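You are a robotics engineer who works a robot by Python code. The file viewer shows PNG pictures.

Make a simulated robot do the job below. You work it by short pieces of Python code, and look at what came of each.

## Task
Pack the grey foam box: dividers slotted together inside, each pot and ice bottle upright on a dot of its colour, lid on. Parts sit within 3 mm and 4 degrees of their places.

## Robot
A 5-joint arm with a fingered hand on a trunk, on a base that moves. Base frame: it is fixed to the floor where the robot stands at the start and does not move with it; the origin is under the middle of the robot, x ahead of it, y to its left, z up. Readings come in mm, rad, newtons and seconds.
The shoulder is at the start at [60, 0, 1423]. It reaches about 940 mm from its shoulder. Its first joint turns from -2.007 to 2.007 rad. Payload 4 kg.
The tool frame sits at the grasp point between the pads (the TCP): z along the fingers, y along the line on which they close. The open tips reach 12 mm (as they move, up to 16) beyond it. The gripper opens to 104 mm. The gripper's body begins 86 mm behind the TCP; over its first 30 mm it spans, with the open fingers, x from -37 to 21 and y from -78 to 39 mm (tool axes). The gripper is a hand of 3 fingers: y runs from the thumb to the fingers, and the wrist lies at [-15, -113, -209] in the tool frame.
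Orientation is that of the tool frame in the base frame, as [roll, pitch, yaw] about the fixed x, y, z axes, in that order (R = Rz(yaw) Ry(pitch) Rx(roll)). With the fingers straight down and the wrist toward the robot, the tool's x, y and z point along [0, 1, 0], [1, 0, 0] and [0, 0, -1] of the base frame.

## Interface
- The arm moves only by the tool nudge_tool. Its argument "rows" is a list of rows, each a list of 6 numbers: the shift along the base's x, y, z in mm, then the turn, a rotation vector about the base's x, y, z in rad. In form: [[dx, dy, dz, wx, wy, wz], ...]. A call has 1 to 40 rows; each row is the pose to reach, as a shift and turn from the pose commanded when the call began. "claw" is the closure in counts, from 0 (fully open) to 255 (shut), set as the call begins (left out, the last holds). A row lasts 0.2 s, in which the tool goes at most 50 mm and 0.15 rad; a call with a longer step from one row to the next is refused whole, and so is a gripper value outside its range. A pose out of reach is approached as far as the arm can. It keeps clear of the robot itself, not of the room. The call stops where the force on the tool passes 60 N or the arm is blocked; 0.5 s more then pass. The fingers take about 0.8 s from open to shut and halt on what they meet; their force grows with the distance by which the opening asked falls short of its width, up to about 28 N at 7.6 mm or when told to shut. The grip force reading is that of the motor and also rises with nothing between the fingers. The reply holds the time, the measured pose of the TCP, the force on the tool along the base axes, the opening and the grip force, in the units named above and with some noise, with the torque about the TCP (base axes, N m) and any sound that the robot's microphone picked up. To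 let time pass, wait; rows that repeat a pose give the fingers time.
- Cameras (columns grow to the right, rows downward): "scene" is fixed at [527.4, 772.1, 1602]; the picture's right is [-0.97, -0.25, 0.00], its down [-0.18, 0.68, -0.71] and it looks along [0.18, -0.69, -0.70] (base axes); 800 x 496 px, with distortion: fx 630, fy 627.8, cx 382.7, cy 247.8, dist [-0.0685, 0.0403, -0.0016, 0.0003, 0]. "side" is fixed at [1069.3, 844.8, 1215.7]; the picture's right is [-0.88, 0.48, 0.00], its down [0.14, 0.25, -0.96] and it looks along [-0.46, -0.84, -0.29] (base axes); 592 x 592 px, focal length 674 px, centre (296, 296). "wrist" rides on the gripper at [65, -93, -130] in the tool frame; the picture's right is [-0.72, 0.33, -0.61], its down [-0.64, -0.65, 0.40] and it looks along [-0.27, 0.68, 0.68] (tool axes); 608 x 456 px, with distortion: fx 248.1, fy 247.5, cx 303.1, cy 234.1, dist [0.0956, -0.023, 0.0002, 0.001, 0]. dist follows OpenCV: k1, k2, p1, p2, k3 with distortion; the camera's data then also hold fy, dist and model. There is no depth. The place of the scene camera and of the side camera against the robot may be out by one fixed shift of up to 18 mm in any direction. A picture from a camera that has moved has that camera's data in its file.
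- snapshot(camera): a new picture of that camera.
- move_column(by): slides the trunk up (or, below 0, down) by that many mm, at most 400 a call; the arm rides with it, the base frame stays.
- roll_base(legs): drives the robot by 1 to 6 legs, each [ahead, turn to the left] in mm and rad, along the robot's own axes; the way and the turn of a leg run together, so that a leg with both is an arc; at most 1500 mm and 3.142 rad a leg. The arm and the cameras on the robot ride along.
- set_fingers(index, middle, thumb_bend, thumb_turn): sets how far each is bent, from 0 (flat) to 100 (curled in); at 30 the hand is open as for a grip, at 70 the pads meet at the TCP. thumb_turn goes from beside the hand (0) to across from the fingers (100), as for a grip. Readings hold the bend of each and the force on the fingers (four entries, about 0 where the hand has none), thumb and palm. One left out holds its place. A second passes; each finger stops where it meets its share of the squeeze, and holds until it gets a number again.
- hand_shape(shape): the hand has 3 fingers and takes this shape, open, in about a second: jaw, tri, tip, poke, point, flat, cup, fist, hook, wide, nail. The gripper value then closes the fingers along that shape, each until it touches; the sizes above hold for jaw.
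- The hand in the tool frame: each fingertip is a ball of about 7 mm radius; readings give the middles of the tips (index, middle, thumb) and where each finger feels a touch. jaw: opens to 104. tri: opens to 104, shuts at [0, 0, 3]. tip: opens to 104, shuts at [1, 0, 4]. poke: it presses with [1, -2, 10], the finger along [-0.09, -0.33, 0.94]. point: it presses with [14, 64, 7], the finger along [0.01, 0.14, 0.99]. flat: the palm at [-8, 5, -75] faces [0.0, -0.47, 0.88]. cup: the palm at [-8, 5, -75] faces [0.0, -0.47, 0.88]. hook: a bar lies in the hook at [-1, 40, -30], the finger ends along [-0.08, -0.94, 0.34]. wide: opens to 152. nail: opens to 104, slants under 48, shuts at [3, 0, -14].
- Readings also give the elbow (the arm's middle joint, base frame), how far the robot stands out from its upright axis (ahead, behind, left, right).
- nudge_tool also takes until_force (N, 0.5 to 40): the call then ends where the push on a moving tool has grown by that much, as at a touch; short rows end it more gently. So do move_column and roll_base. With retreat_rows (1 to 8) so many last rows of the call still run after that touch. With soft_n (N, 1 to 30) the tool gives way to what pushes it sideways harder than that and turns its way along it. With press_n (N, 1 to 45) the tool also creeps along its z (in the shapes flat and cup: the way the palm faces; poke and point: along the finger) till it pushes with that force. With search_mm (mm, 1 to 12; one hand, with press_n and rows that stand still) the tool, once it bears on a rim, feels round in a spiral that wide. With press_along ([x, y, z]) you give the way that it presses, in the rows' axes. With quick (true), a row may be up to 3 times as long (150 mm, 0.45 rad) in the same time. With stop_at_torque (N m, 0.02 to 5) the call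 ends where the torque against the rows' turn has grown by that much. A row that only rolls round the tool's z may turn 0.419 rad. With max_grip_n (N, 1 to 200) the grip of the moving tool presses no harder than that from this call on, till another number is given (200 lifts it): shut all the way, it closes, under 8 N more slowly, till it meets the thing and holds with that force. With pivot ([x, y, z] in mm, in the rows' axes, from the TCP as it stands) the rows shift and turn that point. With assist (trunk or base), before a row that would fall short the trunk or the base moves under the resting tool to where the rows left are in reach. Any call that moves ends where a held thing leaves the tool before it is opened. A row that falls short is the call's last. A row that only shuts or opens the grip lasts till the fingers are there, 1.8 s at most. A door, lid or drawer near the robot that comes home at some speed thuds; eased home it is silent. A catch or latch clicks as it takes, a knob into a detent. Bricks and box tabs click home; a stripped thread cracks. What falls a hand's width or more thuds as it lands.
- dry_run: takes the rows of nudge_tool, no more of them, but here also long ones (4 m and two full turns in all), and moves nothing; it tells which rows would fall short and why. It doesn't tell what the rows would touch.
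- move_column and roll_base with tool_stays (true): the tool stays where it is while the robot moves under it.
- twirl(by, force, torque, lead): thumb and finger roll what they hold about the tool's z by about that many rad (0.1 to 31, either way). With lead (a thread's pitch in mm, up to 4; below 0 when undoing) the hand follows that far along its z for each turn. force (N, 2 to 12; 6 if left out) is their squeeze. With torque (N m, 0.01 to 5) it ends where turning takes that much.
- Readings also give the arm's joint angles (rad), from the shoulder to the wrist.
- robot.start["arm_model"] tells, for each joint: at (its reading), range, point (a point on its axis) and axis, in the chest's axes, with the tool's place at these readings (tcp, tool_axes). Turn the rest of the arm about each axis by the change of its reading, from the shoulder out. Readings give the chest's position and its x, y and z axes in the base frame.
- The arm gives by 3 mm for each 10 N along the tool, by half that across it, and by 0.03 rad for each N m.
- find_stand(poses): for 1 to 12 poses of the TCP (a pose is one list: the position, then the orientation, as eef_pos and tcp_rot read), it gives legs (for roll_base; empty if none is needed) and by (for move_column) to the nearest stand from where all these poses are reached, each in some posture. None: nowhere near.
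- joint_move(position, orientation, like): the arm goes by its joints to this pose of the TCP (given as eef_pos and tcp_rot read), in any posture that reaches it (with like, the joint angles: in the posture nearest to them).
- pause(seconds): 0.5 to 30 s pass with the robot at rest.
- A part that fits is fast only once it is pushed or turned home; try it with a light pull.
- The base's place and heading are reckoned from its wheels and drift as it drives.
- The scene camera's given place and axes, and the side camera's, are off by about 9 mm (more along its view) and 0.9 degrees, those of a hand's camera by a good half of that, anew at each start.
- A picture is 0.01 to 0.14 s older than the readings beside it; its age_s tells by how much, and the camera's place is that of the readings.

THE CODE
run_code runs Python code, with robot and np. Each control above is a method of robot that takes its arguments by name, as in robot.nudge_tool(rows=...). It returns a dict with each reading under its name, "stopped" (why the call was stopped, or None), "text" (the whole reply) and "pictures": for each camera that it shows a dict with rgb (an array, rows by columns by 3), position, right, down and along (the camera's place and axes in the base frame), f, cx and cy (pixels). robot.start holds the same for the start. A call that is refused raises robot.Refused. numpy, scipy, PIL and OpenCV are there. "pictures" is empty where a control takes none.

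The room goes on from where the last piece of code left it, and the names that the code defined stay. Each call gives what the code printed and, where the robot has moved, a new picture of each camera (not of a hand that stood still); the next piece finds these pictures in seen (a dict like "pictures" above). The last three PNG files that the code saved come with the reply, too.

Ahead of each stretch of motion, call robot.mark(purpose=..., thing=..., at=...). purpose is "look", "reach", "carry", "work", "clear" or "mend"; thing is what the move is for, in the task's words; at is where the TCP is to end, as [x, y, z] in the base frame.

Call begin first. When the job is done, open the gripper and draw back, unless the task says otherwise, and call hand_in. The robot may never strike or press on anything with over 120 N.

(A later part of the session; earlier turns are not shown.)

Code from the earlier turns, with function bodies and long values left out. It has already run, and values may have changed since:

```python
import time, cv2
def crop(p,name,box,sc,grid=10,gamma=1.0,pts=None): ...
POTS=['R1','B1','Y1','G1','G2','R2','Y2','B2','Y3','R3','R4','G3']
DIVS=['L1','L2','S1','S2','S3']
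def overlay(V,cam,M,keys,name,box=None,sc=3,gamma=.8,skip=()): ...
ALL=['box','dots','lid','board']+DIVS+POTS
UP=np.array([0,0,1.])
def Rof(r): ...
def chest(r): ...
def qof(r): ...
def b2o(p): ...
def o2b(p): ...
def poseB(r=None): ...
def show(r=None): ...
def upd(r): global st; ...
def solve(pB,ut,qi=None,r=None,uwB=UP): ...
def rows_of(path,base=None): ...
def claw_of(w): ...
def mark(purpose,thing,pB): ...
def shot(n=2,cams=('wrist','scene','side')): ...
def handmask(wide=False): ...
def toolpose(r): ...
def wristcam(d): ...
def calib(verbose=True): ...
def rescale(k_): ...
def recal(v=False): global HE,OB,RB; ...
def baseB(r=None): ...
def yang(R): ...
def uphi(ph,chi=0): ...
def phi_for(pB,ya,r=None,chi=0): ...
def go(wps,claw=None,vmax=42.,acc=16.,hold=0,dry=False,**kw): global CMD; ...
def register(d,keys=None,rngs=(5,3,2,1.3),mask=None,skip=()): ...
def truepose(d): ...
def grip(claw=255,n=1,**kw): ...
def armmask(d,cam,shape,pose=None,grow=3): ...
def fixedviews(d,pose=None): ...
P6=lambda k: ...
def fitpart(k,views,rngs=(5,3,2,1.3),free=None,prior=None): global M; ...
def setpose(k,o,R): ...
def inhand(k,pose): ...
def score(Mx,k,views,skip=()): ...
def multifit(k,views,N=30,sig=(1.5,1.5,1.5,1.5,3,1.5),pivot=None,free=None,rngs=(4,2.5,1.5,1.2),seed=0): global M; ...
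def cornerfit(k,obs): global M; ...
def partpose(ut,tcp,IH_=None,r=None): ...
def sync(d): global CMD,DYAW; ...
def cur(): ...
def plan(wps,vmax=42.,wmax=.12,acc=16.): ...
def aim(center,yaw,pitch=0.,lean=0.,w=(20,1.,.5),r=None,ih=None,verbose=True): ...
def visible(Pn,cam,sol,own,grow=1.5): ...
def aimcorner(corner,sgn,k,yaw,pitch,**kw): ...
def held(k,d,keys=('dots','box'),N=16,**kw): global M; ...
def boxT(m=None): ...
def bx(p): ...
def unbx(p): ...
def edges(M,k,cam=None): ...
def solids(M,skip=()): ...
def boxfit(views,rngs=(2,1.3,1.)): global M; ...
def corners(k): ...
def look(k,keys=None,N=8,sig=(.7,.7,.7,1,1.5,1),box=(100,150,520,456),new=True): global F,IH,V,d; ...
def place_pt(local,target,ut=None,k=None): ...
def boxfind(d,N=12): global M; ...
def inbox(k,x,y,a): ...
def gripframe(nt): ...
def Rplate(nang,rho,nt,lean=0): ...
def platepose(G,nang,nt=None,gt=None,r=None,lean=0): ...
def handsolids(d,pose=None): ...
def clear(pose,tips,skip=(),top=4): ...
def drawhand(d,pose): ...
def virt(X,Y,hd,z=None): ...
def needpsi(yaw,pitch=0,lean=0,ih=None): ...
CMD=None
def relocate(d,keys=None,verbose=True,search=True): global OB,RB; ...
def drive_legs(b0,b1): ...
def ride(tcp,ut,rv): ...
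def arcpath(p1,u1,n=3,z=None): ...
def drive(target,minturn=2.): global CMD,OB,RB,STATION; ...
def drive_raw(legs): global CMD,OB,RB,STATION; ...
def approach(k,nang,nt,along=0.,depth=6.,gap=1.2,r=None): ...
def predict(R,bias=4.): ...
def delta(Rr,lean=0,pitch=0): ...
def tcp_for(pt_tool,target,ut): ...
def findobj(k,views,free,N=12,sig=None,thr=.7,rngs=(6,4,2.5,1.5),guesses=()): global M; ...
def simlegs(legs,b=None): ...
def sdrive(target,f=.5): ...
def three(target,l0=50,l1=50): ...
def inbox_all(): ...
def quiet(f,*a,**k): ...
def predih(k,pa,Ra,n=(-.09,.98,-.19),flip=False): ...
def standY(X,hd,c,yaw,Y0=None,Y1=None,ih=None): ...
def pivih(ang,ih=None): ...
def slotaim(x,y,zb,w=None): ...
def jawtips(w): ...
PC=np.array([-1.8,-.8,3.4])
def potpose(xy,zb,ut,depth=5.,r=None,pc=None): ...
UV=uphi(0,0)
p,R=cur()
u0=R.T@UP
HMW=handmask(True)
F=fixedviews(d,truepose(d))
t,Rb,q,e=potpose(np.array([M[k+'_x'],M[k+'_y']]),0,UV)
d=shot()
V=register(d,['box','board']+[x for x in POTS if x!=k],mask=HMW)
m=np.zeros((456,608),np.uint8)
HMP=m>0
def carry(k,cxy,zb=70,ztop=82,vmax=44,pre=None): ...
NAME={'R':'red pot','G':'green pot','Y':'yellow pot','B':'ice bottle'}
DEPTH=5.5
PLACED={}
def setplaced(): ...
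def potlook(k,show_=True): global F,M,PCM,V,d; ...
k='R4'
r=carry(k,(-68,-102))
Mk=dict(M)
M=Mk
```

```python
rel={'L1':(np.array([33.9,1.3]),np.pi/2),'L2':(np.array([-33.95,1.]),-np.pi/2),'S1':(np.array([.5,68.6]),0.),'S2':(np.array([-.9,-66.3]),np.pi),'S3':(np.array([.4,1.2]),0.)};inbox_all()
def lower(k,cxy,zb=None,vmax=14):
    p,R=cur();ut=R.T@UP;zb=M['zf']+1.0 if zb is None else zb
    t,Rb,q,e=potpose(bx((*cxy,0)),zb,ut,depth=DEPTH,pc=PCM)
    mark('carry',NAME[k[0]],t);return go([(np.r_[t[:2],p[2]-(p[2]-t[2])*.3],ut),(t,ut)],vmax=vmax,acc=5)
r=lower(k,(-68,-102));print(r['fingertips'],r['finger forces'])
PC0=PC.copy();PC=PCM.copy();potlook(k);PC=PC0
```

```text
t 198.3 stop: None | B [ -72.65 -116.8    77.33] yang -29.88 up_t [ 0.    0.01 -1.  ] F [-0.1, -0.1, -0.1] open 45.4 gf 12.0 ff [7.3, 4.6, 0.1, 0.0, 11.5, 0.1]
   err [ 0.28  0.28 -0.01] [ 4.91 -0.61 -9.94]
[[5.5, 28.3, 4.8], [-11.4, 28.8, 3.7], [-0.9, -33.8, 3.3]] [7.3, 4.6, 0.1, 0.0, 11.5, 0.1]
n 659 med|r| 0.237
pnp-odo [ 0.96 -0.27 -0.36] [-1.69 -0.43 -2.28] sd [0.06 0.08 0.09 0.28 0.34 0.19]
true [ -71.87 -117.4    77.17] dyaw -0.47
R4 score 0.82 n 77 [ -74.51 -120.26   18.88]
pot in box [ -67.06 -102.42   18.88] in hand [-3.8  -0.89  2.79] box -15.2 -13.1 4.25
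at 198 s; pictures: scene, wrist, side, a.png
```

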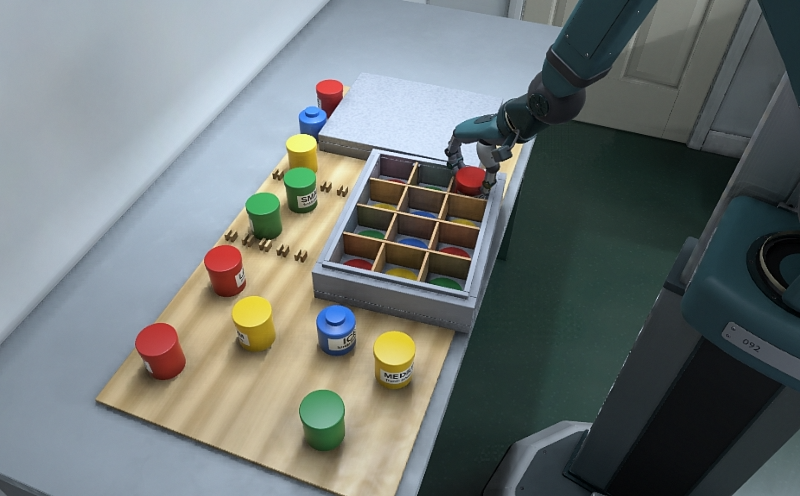

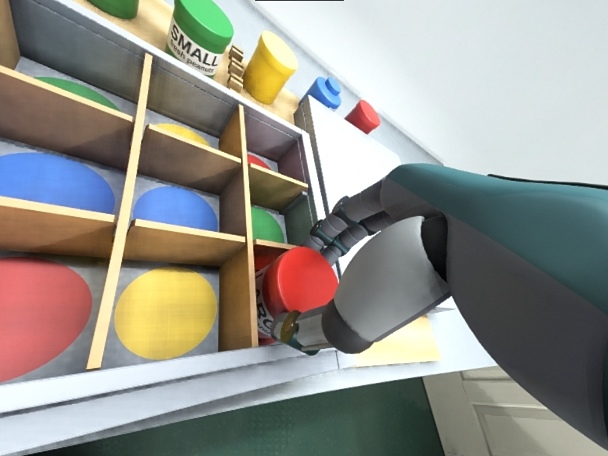

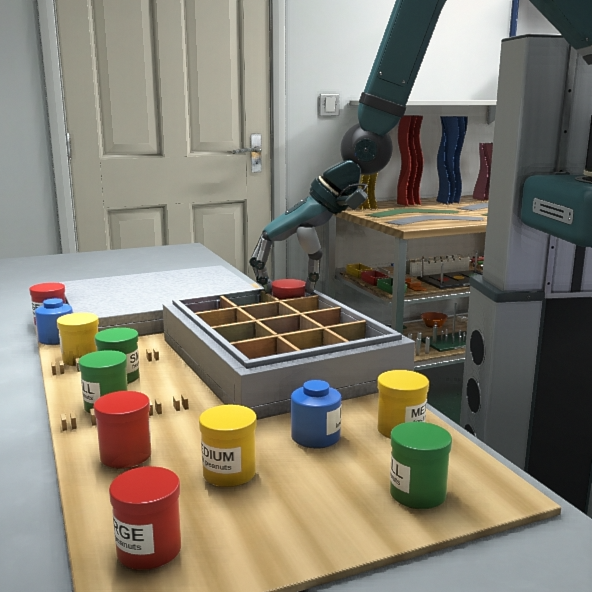

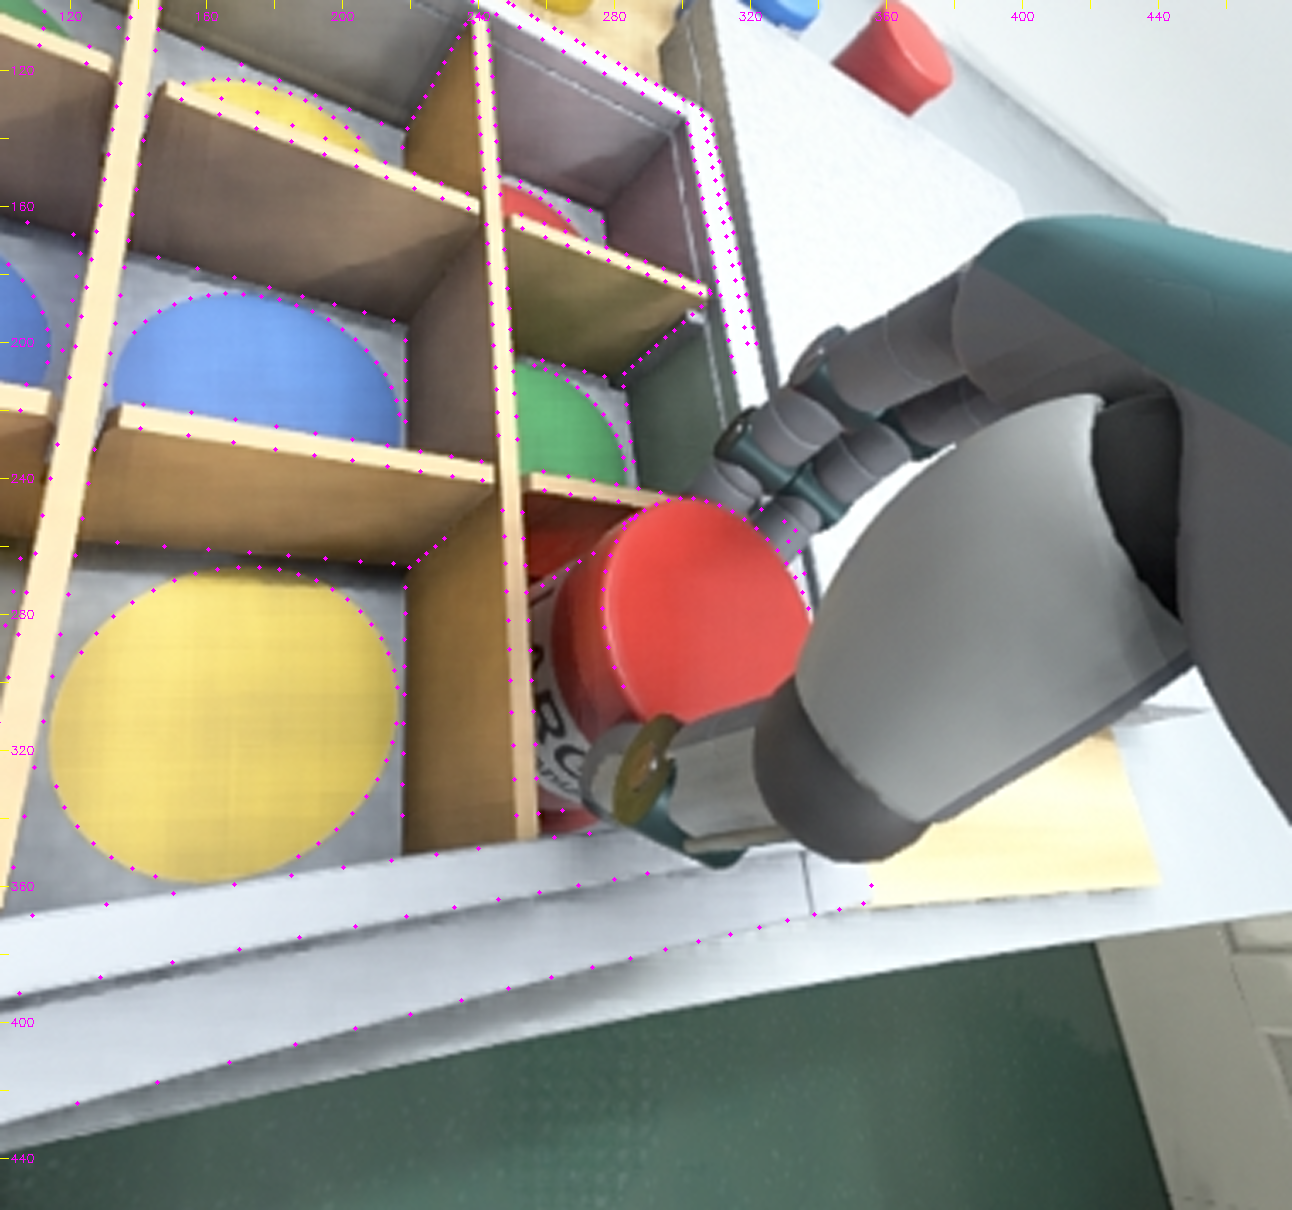

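```python
def rows_go(wps,pre=0,claw=None,vmax=42.,acc=16.,**kw):
    "like go, with pre rows that stand still while the fingers move"
    global CMD
    path,rows=go(wps,dry=True,vmax=vmax,acc=acc);a=dict(rows=[[0.]*6]*pre+[list(x) for x in rows],**kw)
    if claw is not None: a['claw']=int(claw)
    r=upd(robot.nudge_tool(**a));CMD=(path[-1][0],path[-1][1]) if r['stopped'] is None and CMD is not None else None
    return r
def release(k,cxy,w=55,up=24):
    p,R=cur();mark('clear',NAME[k[0]],p+[0,0,up])
    r=rows_go([(p+[0,0,up],None)],pre=2,claw=claw_of(w),vmax=16,acc=8);PLACED[k]=cxy;setplaced();return r
def placedlook(k,show_=True):
    global d,V,F
    d=shot();quiet(boxfit,fixedviews(d,poseB()));inbox_all();setplaced()
    V=register(d,['dots','box','lid','board']+[x for x in POTS if x!=k],mask=HMP,rngs=(5,3,2,1.5,1.2));sync(d);F=fixedviews(d,truepose(d))
    findobj(k,[V]+F,[k+'_x',k+'_y'],sig=[1.5,1.5],guesses=[(0,0)],rngs=(4,2.5,1.5,1.2),thr=.75)
    o=unbx(np.array([M[k+'_x'],M[k+'_y'],M[k+'_z']]));PLACED[k]=(o[0],o[1]);print('PLACED',k,o,'box %.1f %.1f %.2f'%(M['box_x'],M['box_y'],np.degrees(M['box_a'])))
    if show_: overlay(V,V.cam,M,[k,'box','dots']+DIVS+list(PLACED),'a.png',(100,100,480,456),3.4)
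r=release(k,(-68,-102));print(r['fingertips'])
placedlook(k)
```

```text
t 200.5 stop: None | B [ -72.01 -117.09  101.23] yang -29.88 up_t [ 0.01  0.01 -1.  ] F [0.1, -1.0, 0.4] open 55.6 gf 0.0 ff [0.0, 0.0, 0.1, 0.0, 0.0, 0.1]
[[6.5, 33.7, 3.4], [-11.7, 35.3, 4.2], [-0.9, -36.2, 3.2]]
n 746 med|r| 0.221
pnp-odo [ 0.08  1.07 -0.34] [-5.88  0.54 -1.67] sd [0.07 0.09 0.09 0.31 0.35 0.19]
true [ -72.18 -116.85  101.47] dyaw -0.48
R4 score 0.75 n 143 [ -75.49 -119.84]
PLACED R4 [ -66.49 -102.18   17.77] box -16.2 -13.3 3.97
at 200 s; pictures: scene, wrist, side, a.png
```

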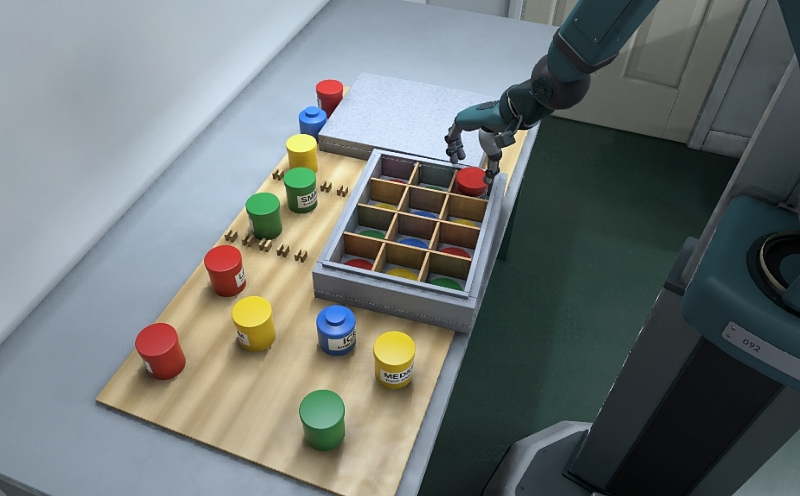

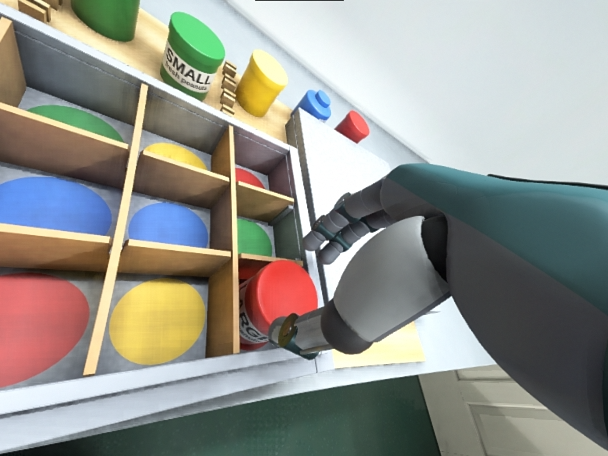

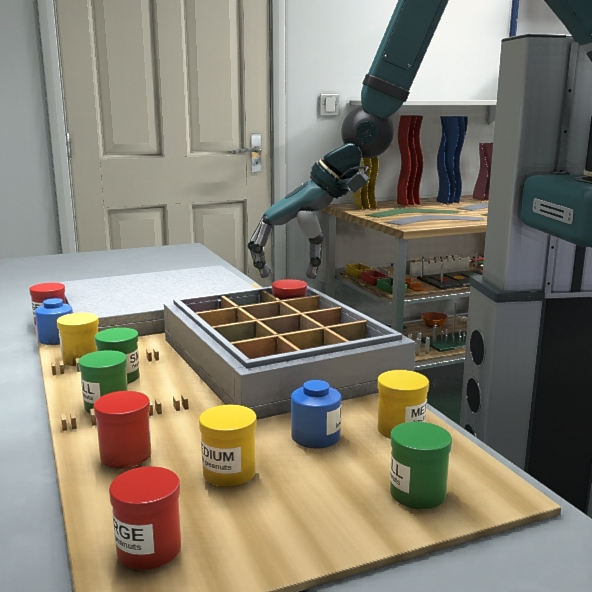

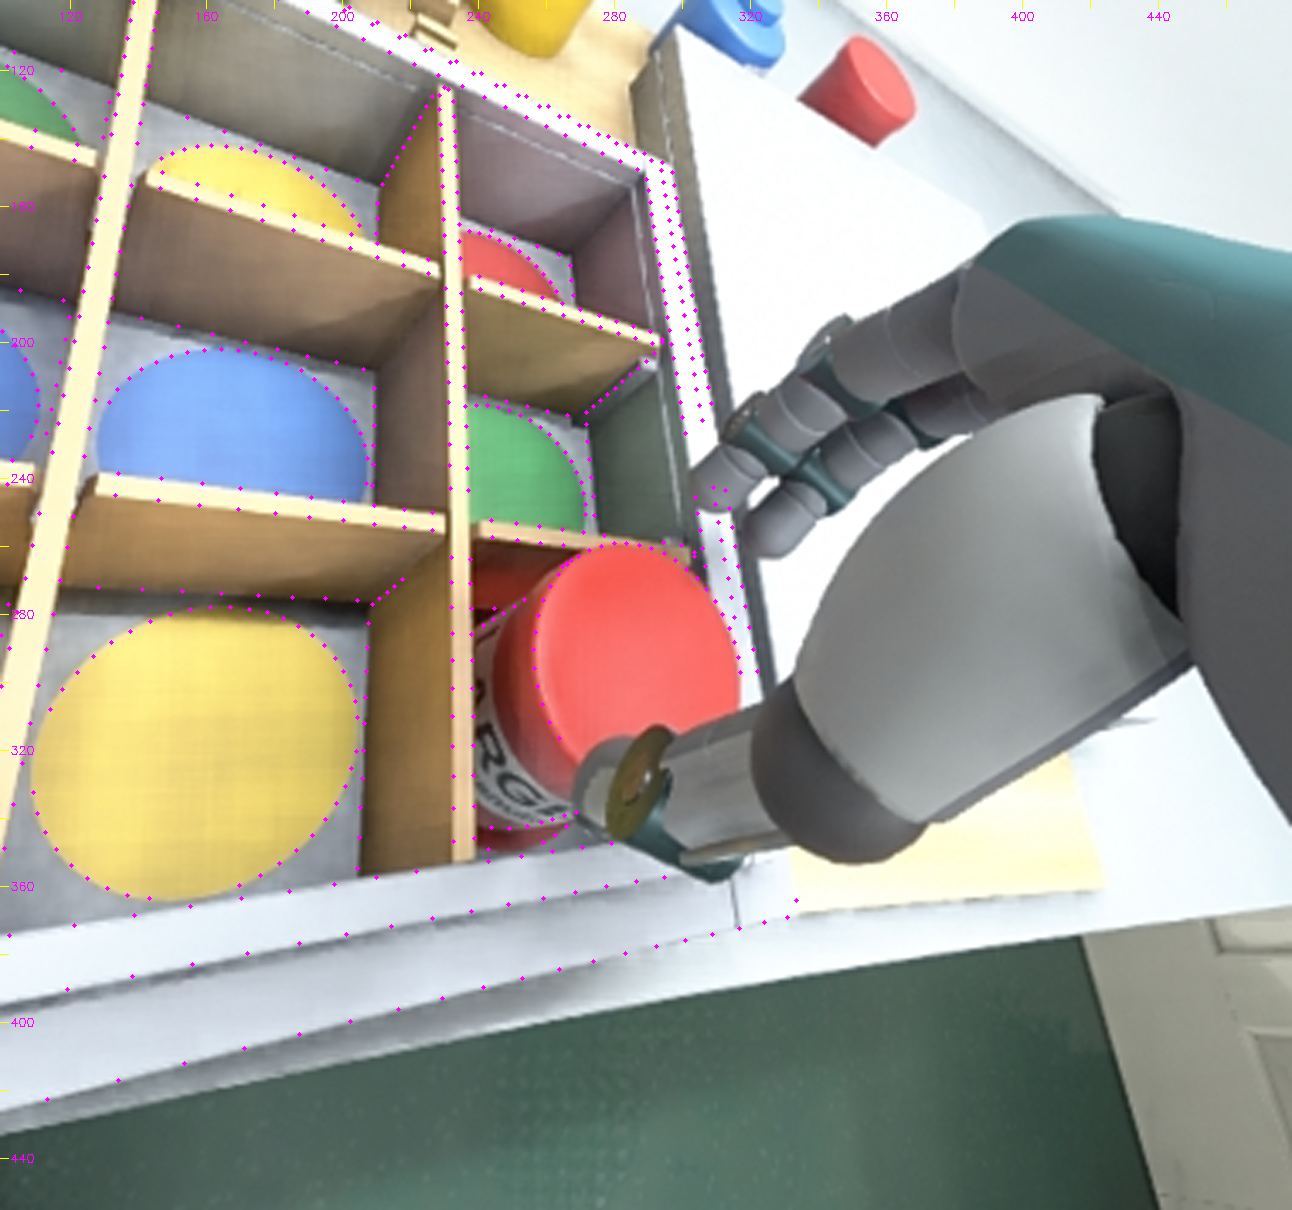

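```python
PC=np.array([-2.6,-1.,3.4]);DEPTH=4.2
def fetch(k,w=66,vmax=46,depth=None,zt=108):
    p,R=cur();t,Rb,q,e=potpose(np.array([M[k+'_x'],M[k+'_y']]),0,UV,depth=depth or DEPTH);assert e<.5,e
    dv=(t-p)[:2];D=np.linalg.norm(dv);u=np.r_[dv/D,0]
    mark('reach',NAME[k[0]],t)
    go([(np.r_[p[:2],zt]+u*min(50,D*.3),UV),(t+[0,0,42]-u*min(36,D*.25),UV),(t+[0,0,22]-u*1,UV),(t,UV)],claw=claw_of(w),vmax=vmax,acc=11)
    r=grip(255,1,max_grip_n=12);print(r['fingertips'],r['touch']);return r
k='G3';cxy=(0,-102)
r=fetch(k);assert 42<r['opening']<50 and r['gripper_force']>8
r=carry(k,cxy,zb=46);potlook(k)
```

```text
t 203.9 stop: None | B [-14.12 350.22  58.65] yang 24.96 up_t [-0. -0. -1.] F [1.0, -0.8, 0.5] open 64.9 gf 0.1 ff [0.1, 0.0, 0.1, 0.1, 0.1, 0.1]
   err [ 0.4  -1.24 -1.54] [-2.57 -0.45 -0.25]
t 205.4 stop: None | B [-14.03 350.34  59.05] yang 24.96 up_t [-0. -0. -1.] F [-0.4, 0.7, -0.1] open 45.8 gf 11.9 ff [7.8, 4.4, 0.1, 0.0, 11.3, 0.0]
[[6.2, 30.4, 4.6], [-10.5, 28.6, 4.0], [-0.3, -33.4, 3.7]] [[3.7, 26.2, 5.2], [-9.3, 24.0, 5.1], [0.2, -28.6, 3.6]]
t 209.1 stop: None | B [  -7.45 -115.45  105.49] yang -25.75 up_t [ 0. -0. -1.] F [0.0, -0.3, -1.3] open 45.6 gf 12.1 ff [7.4, 4.3, 0.1, 0.0, 11.9, 0.0]
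   err [-0.33 -2.28 -0.69] [ 1.5  -0.05  0.14]
n 752 med|r| 0.238
pnp-odo [ 0.93  2.26 -0.15] [-3.15  1.55 -2.54] sd [0.07 0.07 0.06 0.28 0.28 0.16]
true [  -6.97 -113.74  105.58] dyaw -0.28
G3 score 0.80 n 112 [  -7.19 -114.2    46.29]
pot in box [   2.02 -101.31   46.29] in hand [-0.51  0.01  2.51] box -16.2 -13.3 3.98
at 209 s; pictures: scene, wrist, side, a.png
```

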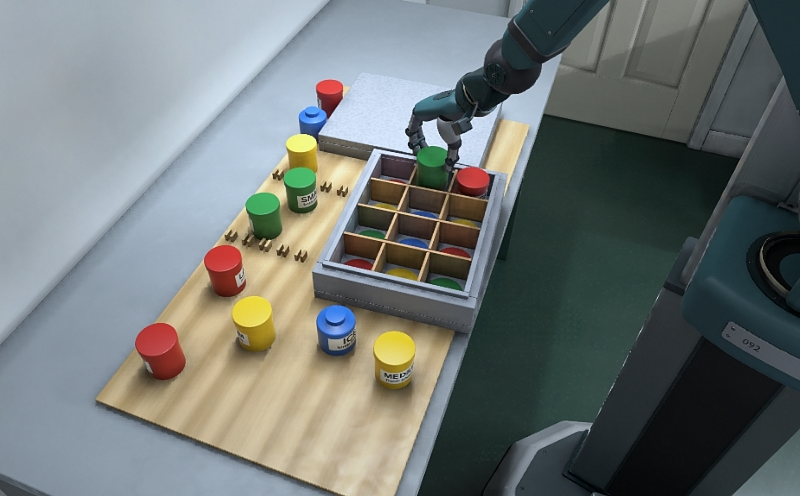

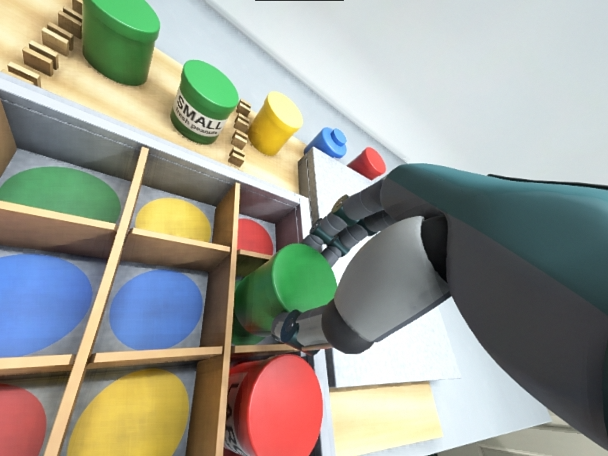

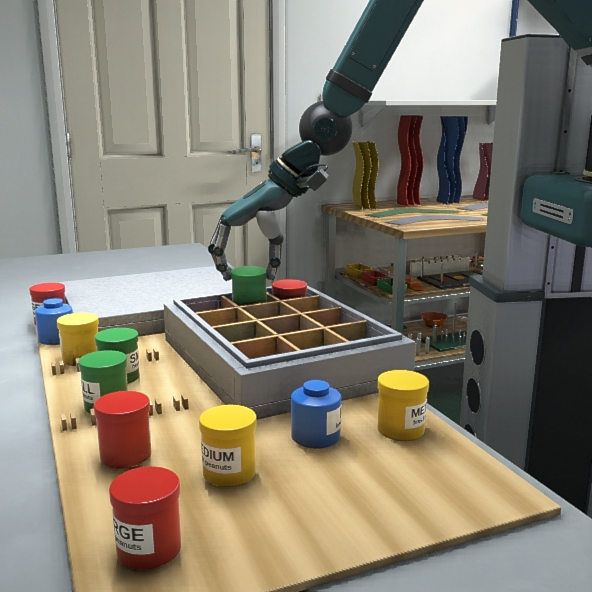

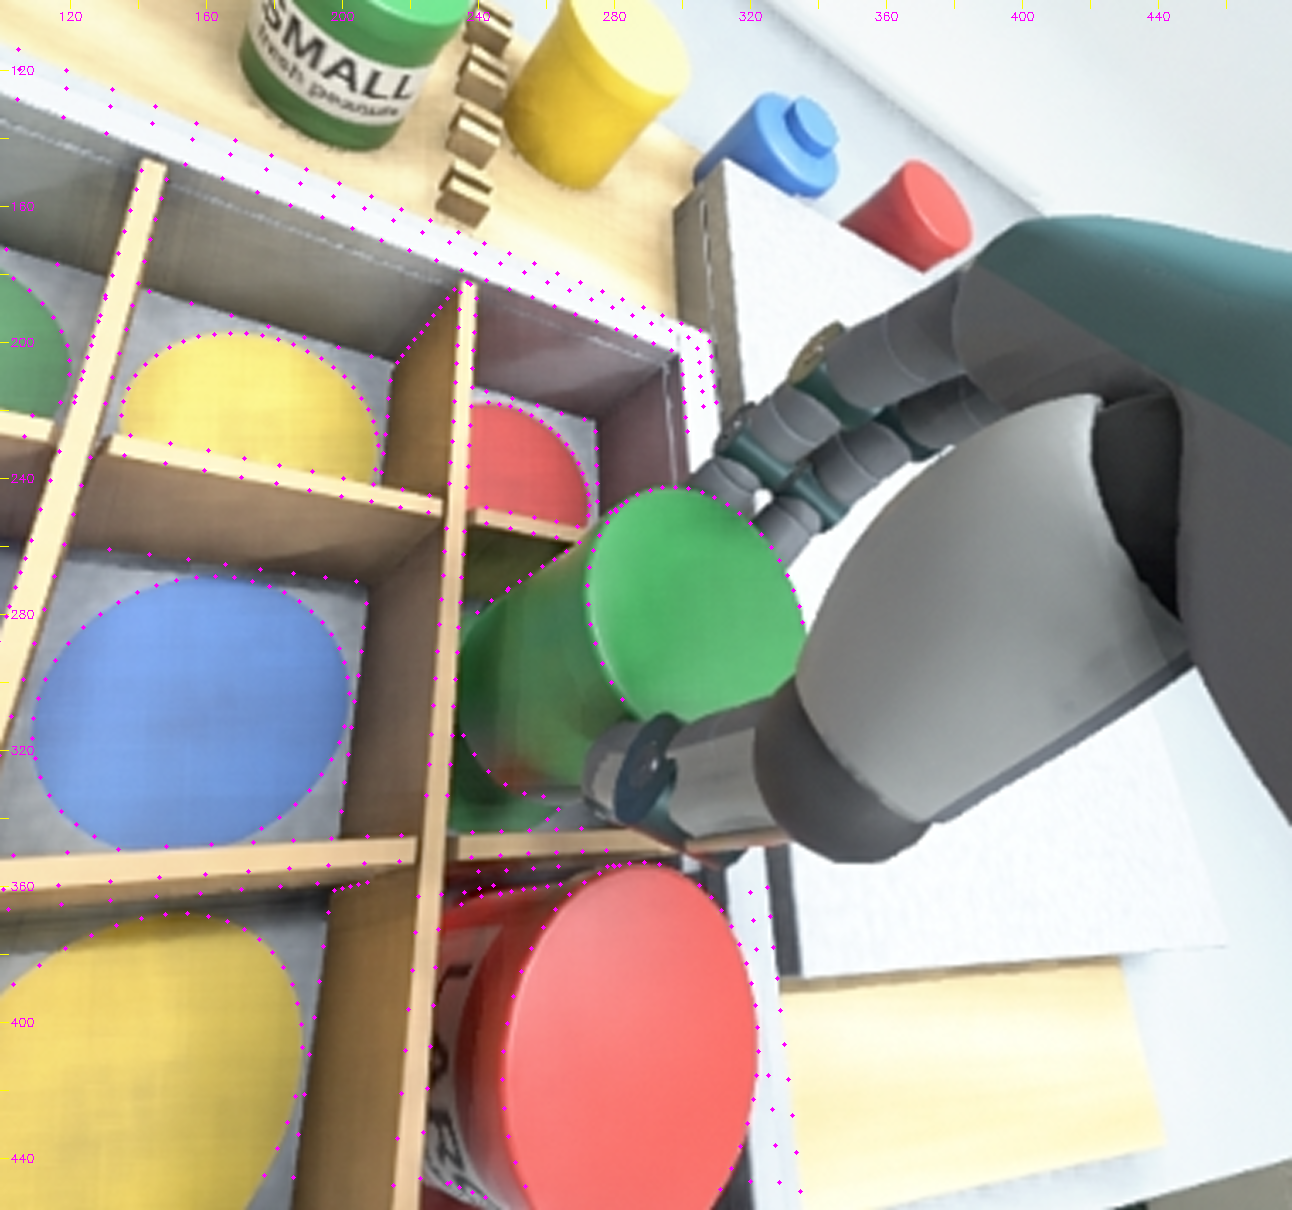

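```python
def finish(k,cxy,w=53,tol=1.6,zb=None):
    global PC
    r=lower(k,cxy,vmax=10,zb=zb)
    PC0=PC.copy();PC=PCM.copy();potlook(k,False);PC=PC0
    o=unbx(np.array([M[k+'_x'],M[k+'_y'],M[k+'_z']]));er=np.linalg.norm(o[:2]-cxy)
    if er>tol or o[2]>M['zf']+3: print('NOT RELEASED',er,o);return False
    release(k,cxy,w=w);placedlook(k);return True
finish(k,cxy)
```

```text
t 210.4 stop: None | B [  -8.7  -112.73   78.89] yang -25.75 up_t [-0. -0. -1.] F [-0.3, 0.2, -0.5] open 45.1 gf 12.1 ff [7.4, 3.8, 0.0, 0.1, 11.5, 0.1]
   err [0.23 1.84 0.83] [ 1.35 -0.68  0.65]
n 673 med|r| 0.242
pnp-odo [ 0.25 -1.43 -0.54] [-2.67  0.44 -3.08] sd [0.07 0.07 0.06 0.27 0.28 0.16]
true [  -8.82 -114.67   78.6 ] dyaw -0.22
G3 score 0.78 n 80 [  -8.85 -114.69   19.3 ]
pot in box [   0.32 -101.66   19.3 ] in hand [-0.02 -0.03  2.52] box -16.2 -13.3 3.98
t 212.3 stop: None | B [  -8.7  -114.65  102.79] yang -25.75 up_t [-0. -0. -1.] F [0.2, 0.0, 0.3] open 52.8 gf 0.0 ff [0.0, 0.0, 0.0, 0.1, 0.0, 0.0]
n 776 med|r| 0.238
pnp-odo [ 0.13  0.47 -1.1 ] [-2.36  0.13 -3.37] sd [0.07 0.07 0.06 0.28 0.29 0.16]
true [  -8.93 -114.67  101.93] dyaw -0.29
G3 score 0.81 n 142 [  -9.81 -114.98]
PLACED G3 [  -0.65 -101.89   17.77] box -16.2 -13.3 3.98
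at 212 s; pictures: scene, wrist, side, a.png
```

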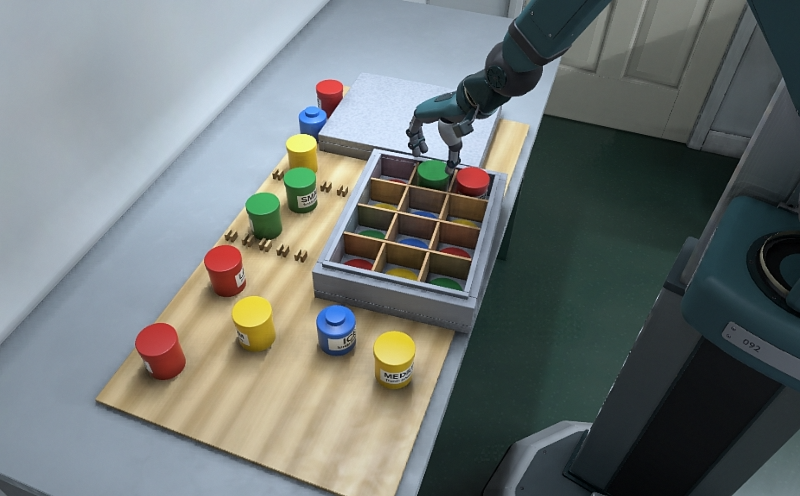

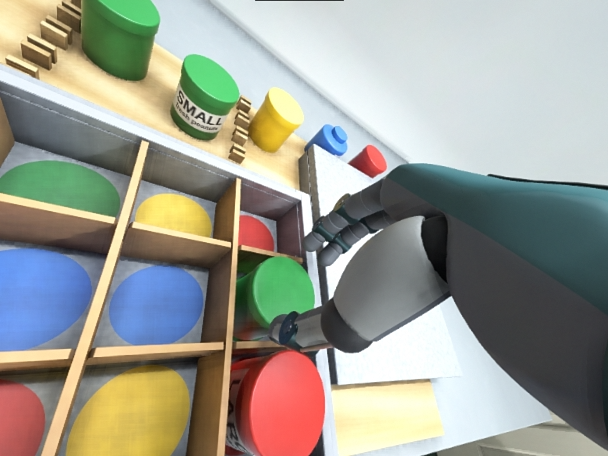

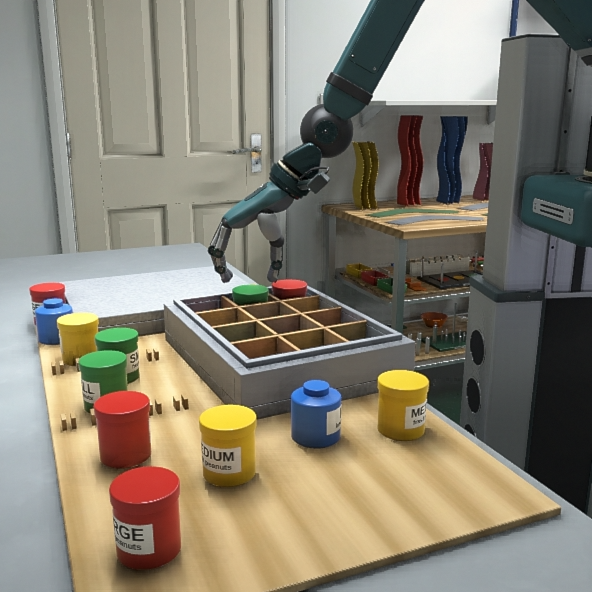

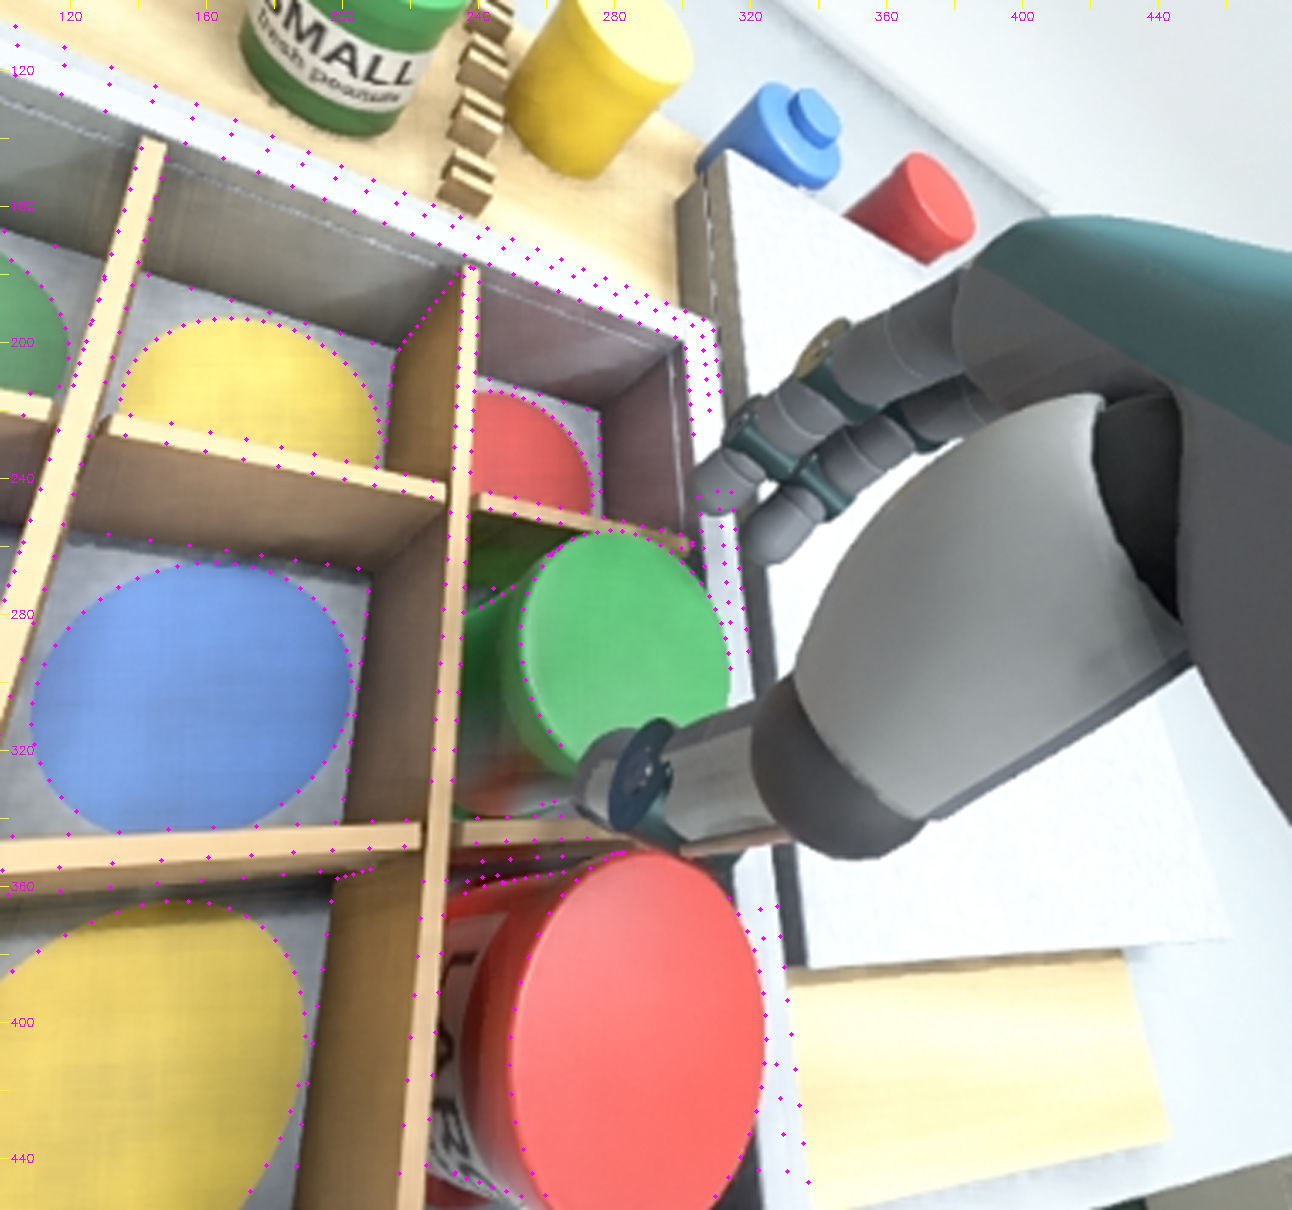

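```python
PC=np.array([-1.9,-.7,3.4])
k='R3';cxy=(68,-102)
r=fetch(k,depth=3.6);assert 42<r['opening']<50 and r['gripper_force']>8
r=carry(k,cxy,zb=46);potlook(k)
```

```text
t 216.0 stop: None | B [232.99 337.98  62.41] yang 15.73 up_t [ 0.01 -0.   -1.  ] F [0.2, -0.6, 0.4] open 65.9 gf 0.1 ff [0.1, 0.0, 0.0, 0.0, 0.1, 0.1]
   err [-0.2   2.32  1.62] [ 3.74  3.78 -6.04]
t 217.3 stop: None | B [233.79 336.29  61.51] yang 15.73 up_t [ 0.01 -0.   -1.  ] F [0.9, -0.5, 0.1] open 47.1 gf 12.0 ff [4.6, 3.4, 0.1, 0.0, 7.9, 0.0]
[[5.6, 30.0, 3.9], [-11.3, 28.4, 4.3], [-0.2, -32.9, 3.8]] [[4.7, 24.8, 3.9], [-9.8, 23.8, 4.3], [0.3, -27.6, 3.2]]
t 221.1 stop: None | B [  58.87 -107.53  107.36] yang -22.94 up_t [ 0. -0. -1.] F [0.1, -0.1, -0.8] open 45.1 gf 11.9 ff [7.2, 5.0, 0.1, 0.0, 11.8, 0.1]
   err [-1.2   1.32  1.18] [ 4.07  1.11 -5.84]
n 564 med|r| 0.263
pnp-odo [ 0.55 -0.13 -0.44] [-0.16 -0.53 -0.97] sd [0.08 0.08 0.07 0.31 0.37 0.22]
true [  59.4  -107.74  106.97] dyaw -0.20
R3 score 0.75 n 112 [  58.62 -107.45   45.07]
pot in box [ 68.09 -99.19  45.07] in hand [-0.06 -0.82  5.12] box -16.2 -13.2 4.00
at 221 s; pictures: scene, wrist, side, a.png
```

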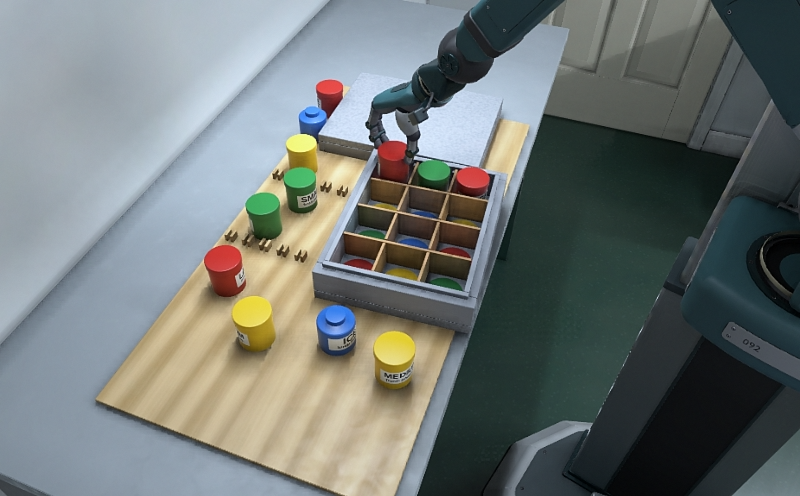

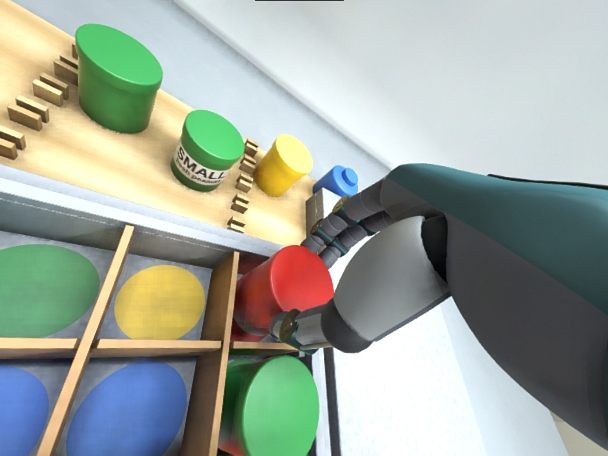

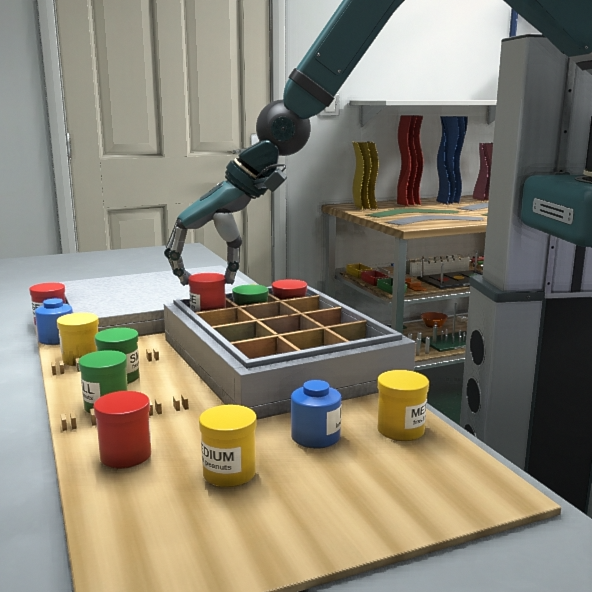

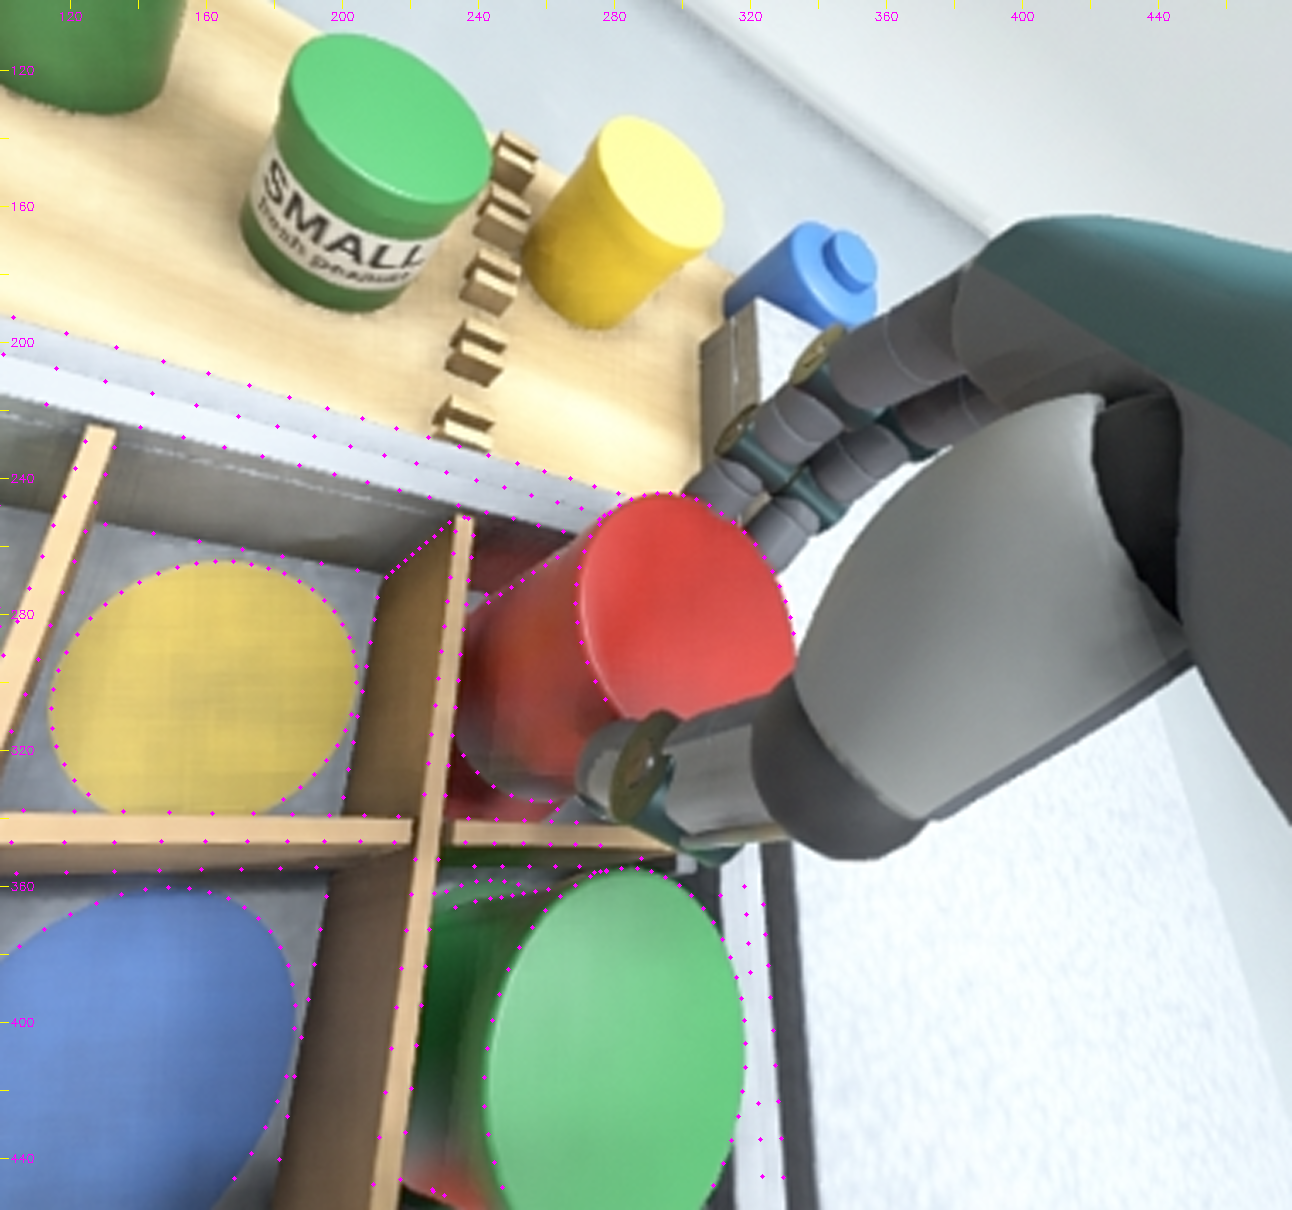

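```python
ok=finish(k,cxy)
if ok:
    PC=np.array([-1.4,-.7,3.4]);DEPTH=4.5
    k='Y3';cxy=(-68,-34)
    r=fetch(k);assert 42<r['opening']<50 and r['gripper_force']>8
    r=carry(k,cxy,zb=46,ztop=90);potlook(k)
```

```text
t 222.5 stop: None | B [  60.32 -111.65   81.17] yang -23.11 up_t [ 0. -0. -1.] F [0.3, 0.3, -0.4] open 45.1 gf 12.4 ff [7.2, 4.9, 0.1, 0.1, 11.8, 0.0]
   err [ 0.82 -1.1   0.49] [-2.46 -0.53 -1.29]
n 494 med|r| 0.277
pnp-odo [ 0.05 -0.58 -0.59] [-0.34  1.71 -0.71] sd [0.07 0.07 0.07 0.3  0.35 0.24]
true [  60.09 -112.32   80.51] dyaw -0.23
R3 score 0.76 n 84 [  59.72 -112.78   18.22]
pot in box [  68.84 -104.57   18.22] in hand [-0.57 -0.14  5.5 ] box -16.2 -13.3 4.00
NOT RELEASED 2.7064092956966053 [  68.84 -104.57   18.22]
at 223 s; pictures: scene, wrist, side
```

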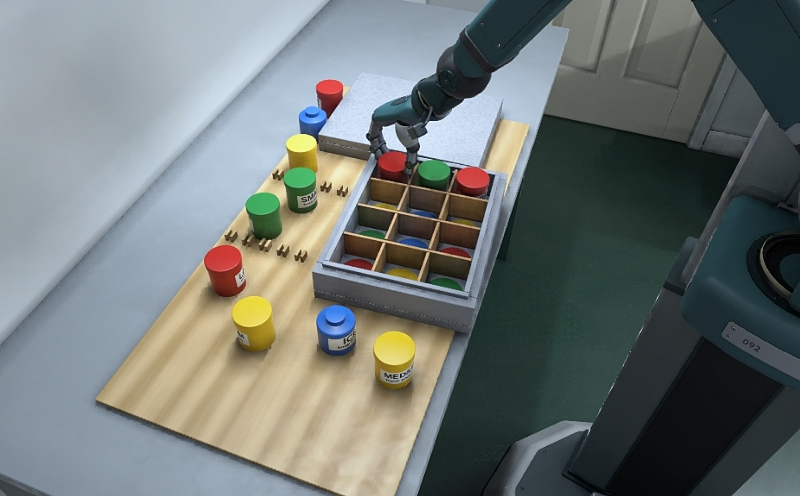

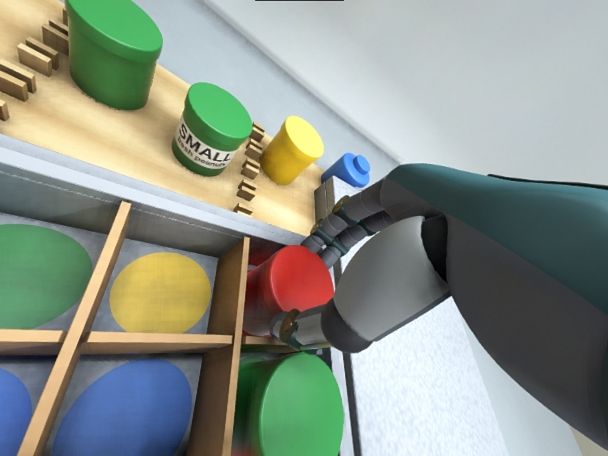

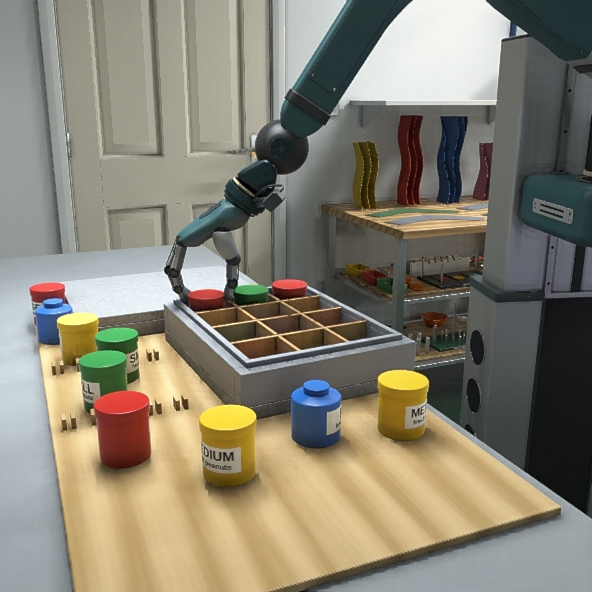

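```python
def finish(k,cxy,w=53,tol=1.5,zb=None,skip=False):
    global PC
    if not skip: r=lower(k,cxy,vmax=10,zb=zb)
    for it in range(3):
        if not(skip and it==0):
            PC0=PC.copy();PC=PCM.copy();potlook(k,False);PC=PC0
        o=np.array([M[k+'_x'],M[k+'_y'],M[k+'_z']]);dv=bx((*cxy,M['zf']+1.))-o;er=np.linalg.norm(dv[:2])
        if er<=tol and o[2]<M['zf']+2.6: release(k,cxy,w=w);placedlook(k);return True
        if it==2 or er>6: break
        p,R=cur();go([(p+dv*[.85,.85,1.],None)],vmax=5,acc=4,hold=1)
    print('NOT RELEASED',er,unbx(o));return False
ok=finish(k,cxy,skip=True)
```

```text
t 223.2 stop: None | B [  59.41 -110.48   80.56] yang -22.94 up_t [ 0. -0. -1.] F [-0.5, 0.0, -0.5] open 45.1 gf 12.0 ff [7.0, 4.9, 0.0, 0.0, 11.7, 0.0]
   err [ 0.18 -0.3  -0.49] [ 3.49 -1.95 -2.92]
n 503 med|r| 0.264
pnp-odo [ 0.45  1.07 -0.6 ] [-2.52  1.02 -2.84] sd [0.07 0.07 0.06 0.3  0.34 0.24]
true [  59.46 -109.91   80.15] dyaw -0.27
R3 score 0.80 n 84 [  59.09 -110.32   17.92]
pot in box [  68.38 -102.08   17.92] in hand [-0.53 -0.17  5.45] box -16.2 -13.3 4.00
t 225.3 stop: None | B [  60.27 -110.33  104.77] yang -22.94 up_t [ 0. -0. -1.] F [0.6, 0.5, -0.5] open 53.3 gf 0.0 ff [0.0, 0.1, 0.1, 0.1, 0.0, 0.0]
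n 587 med|r| 0.26
pnp-odo [-0.95  0.87 -1.33] [-3.23  0.02 -1.98] sd [0.08 0.08 0.07 0.3  0.36 0.22]
true [  59.13 -109.99  103.75] dyaw -0.22
R3 score 0.82 n 141 [  58.24 -109.58]
PLACED R3 [  67.59 -101.24   17.77] box -16.2 -13.3 4.00
at 225 s; pictures: scene, wrist, side, a.png
```

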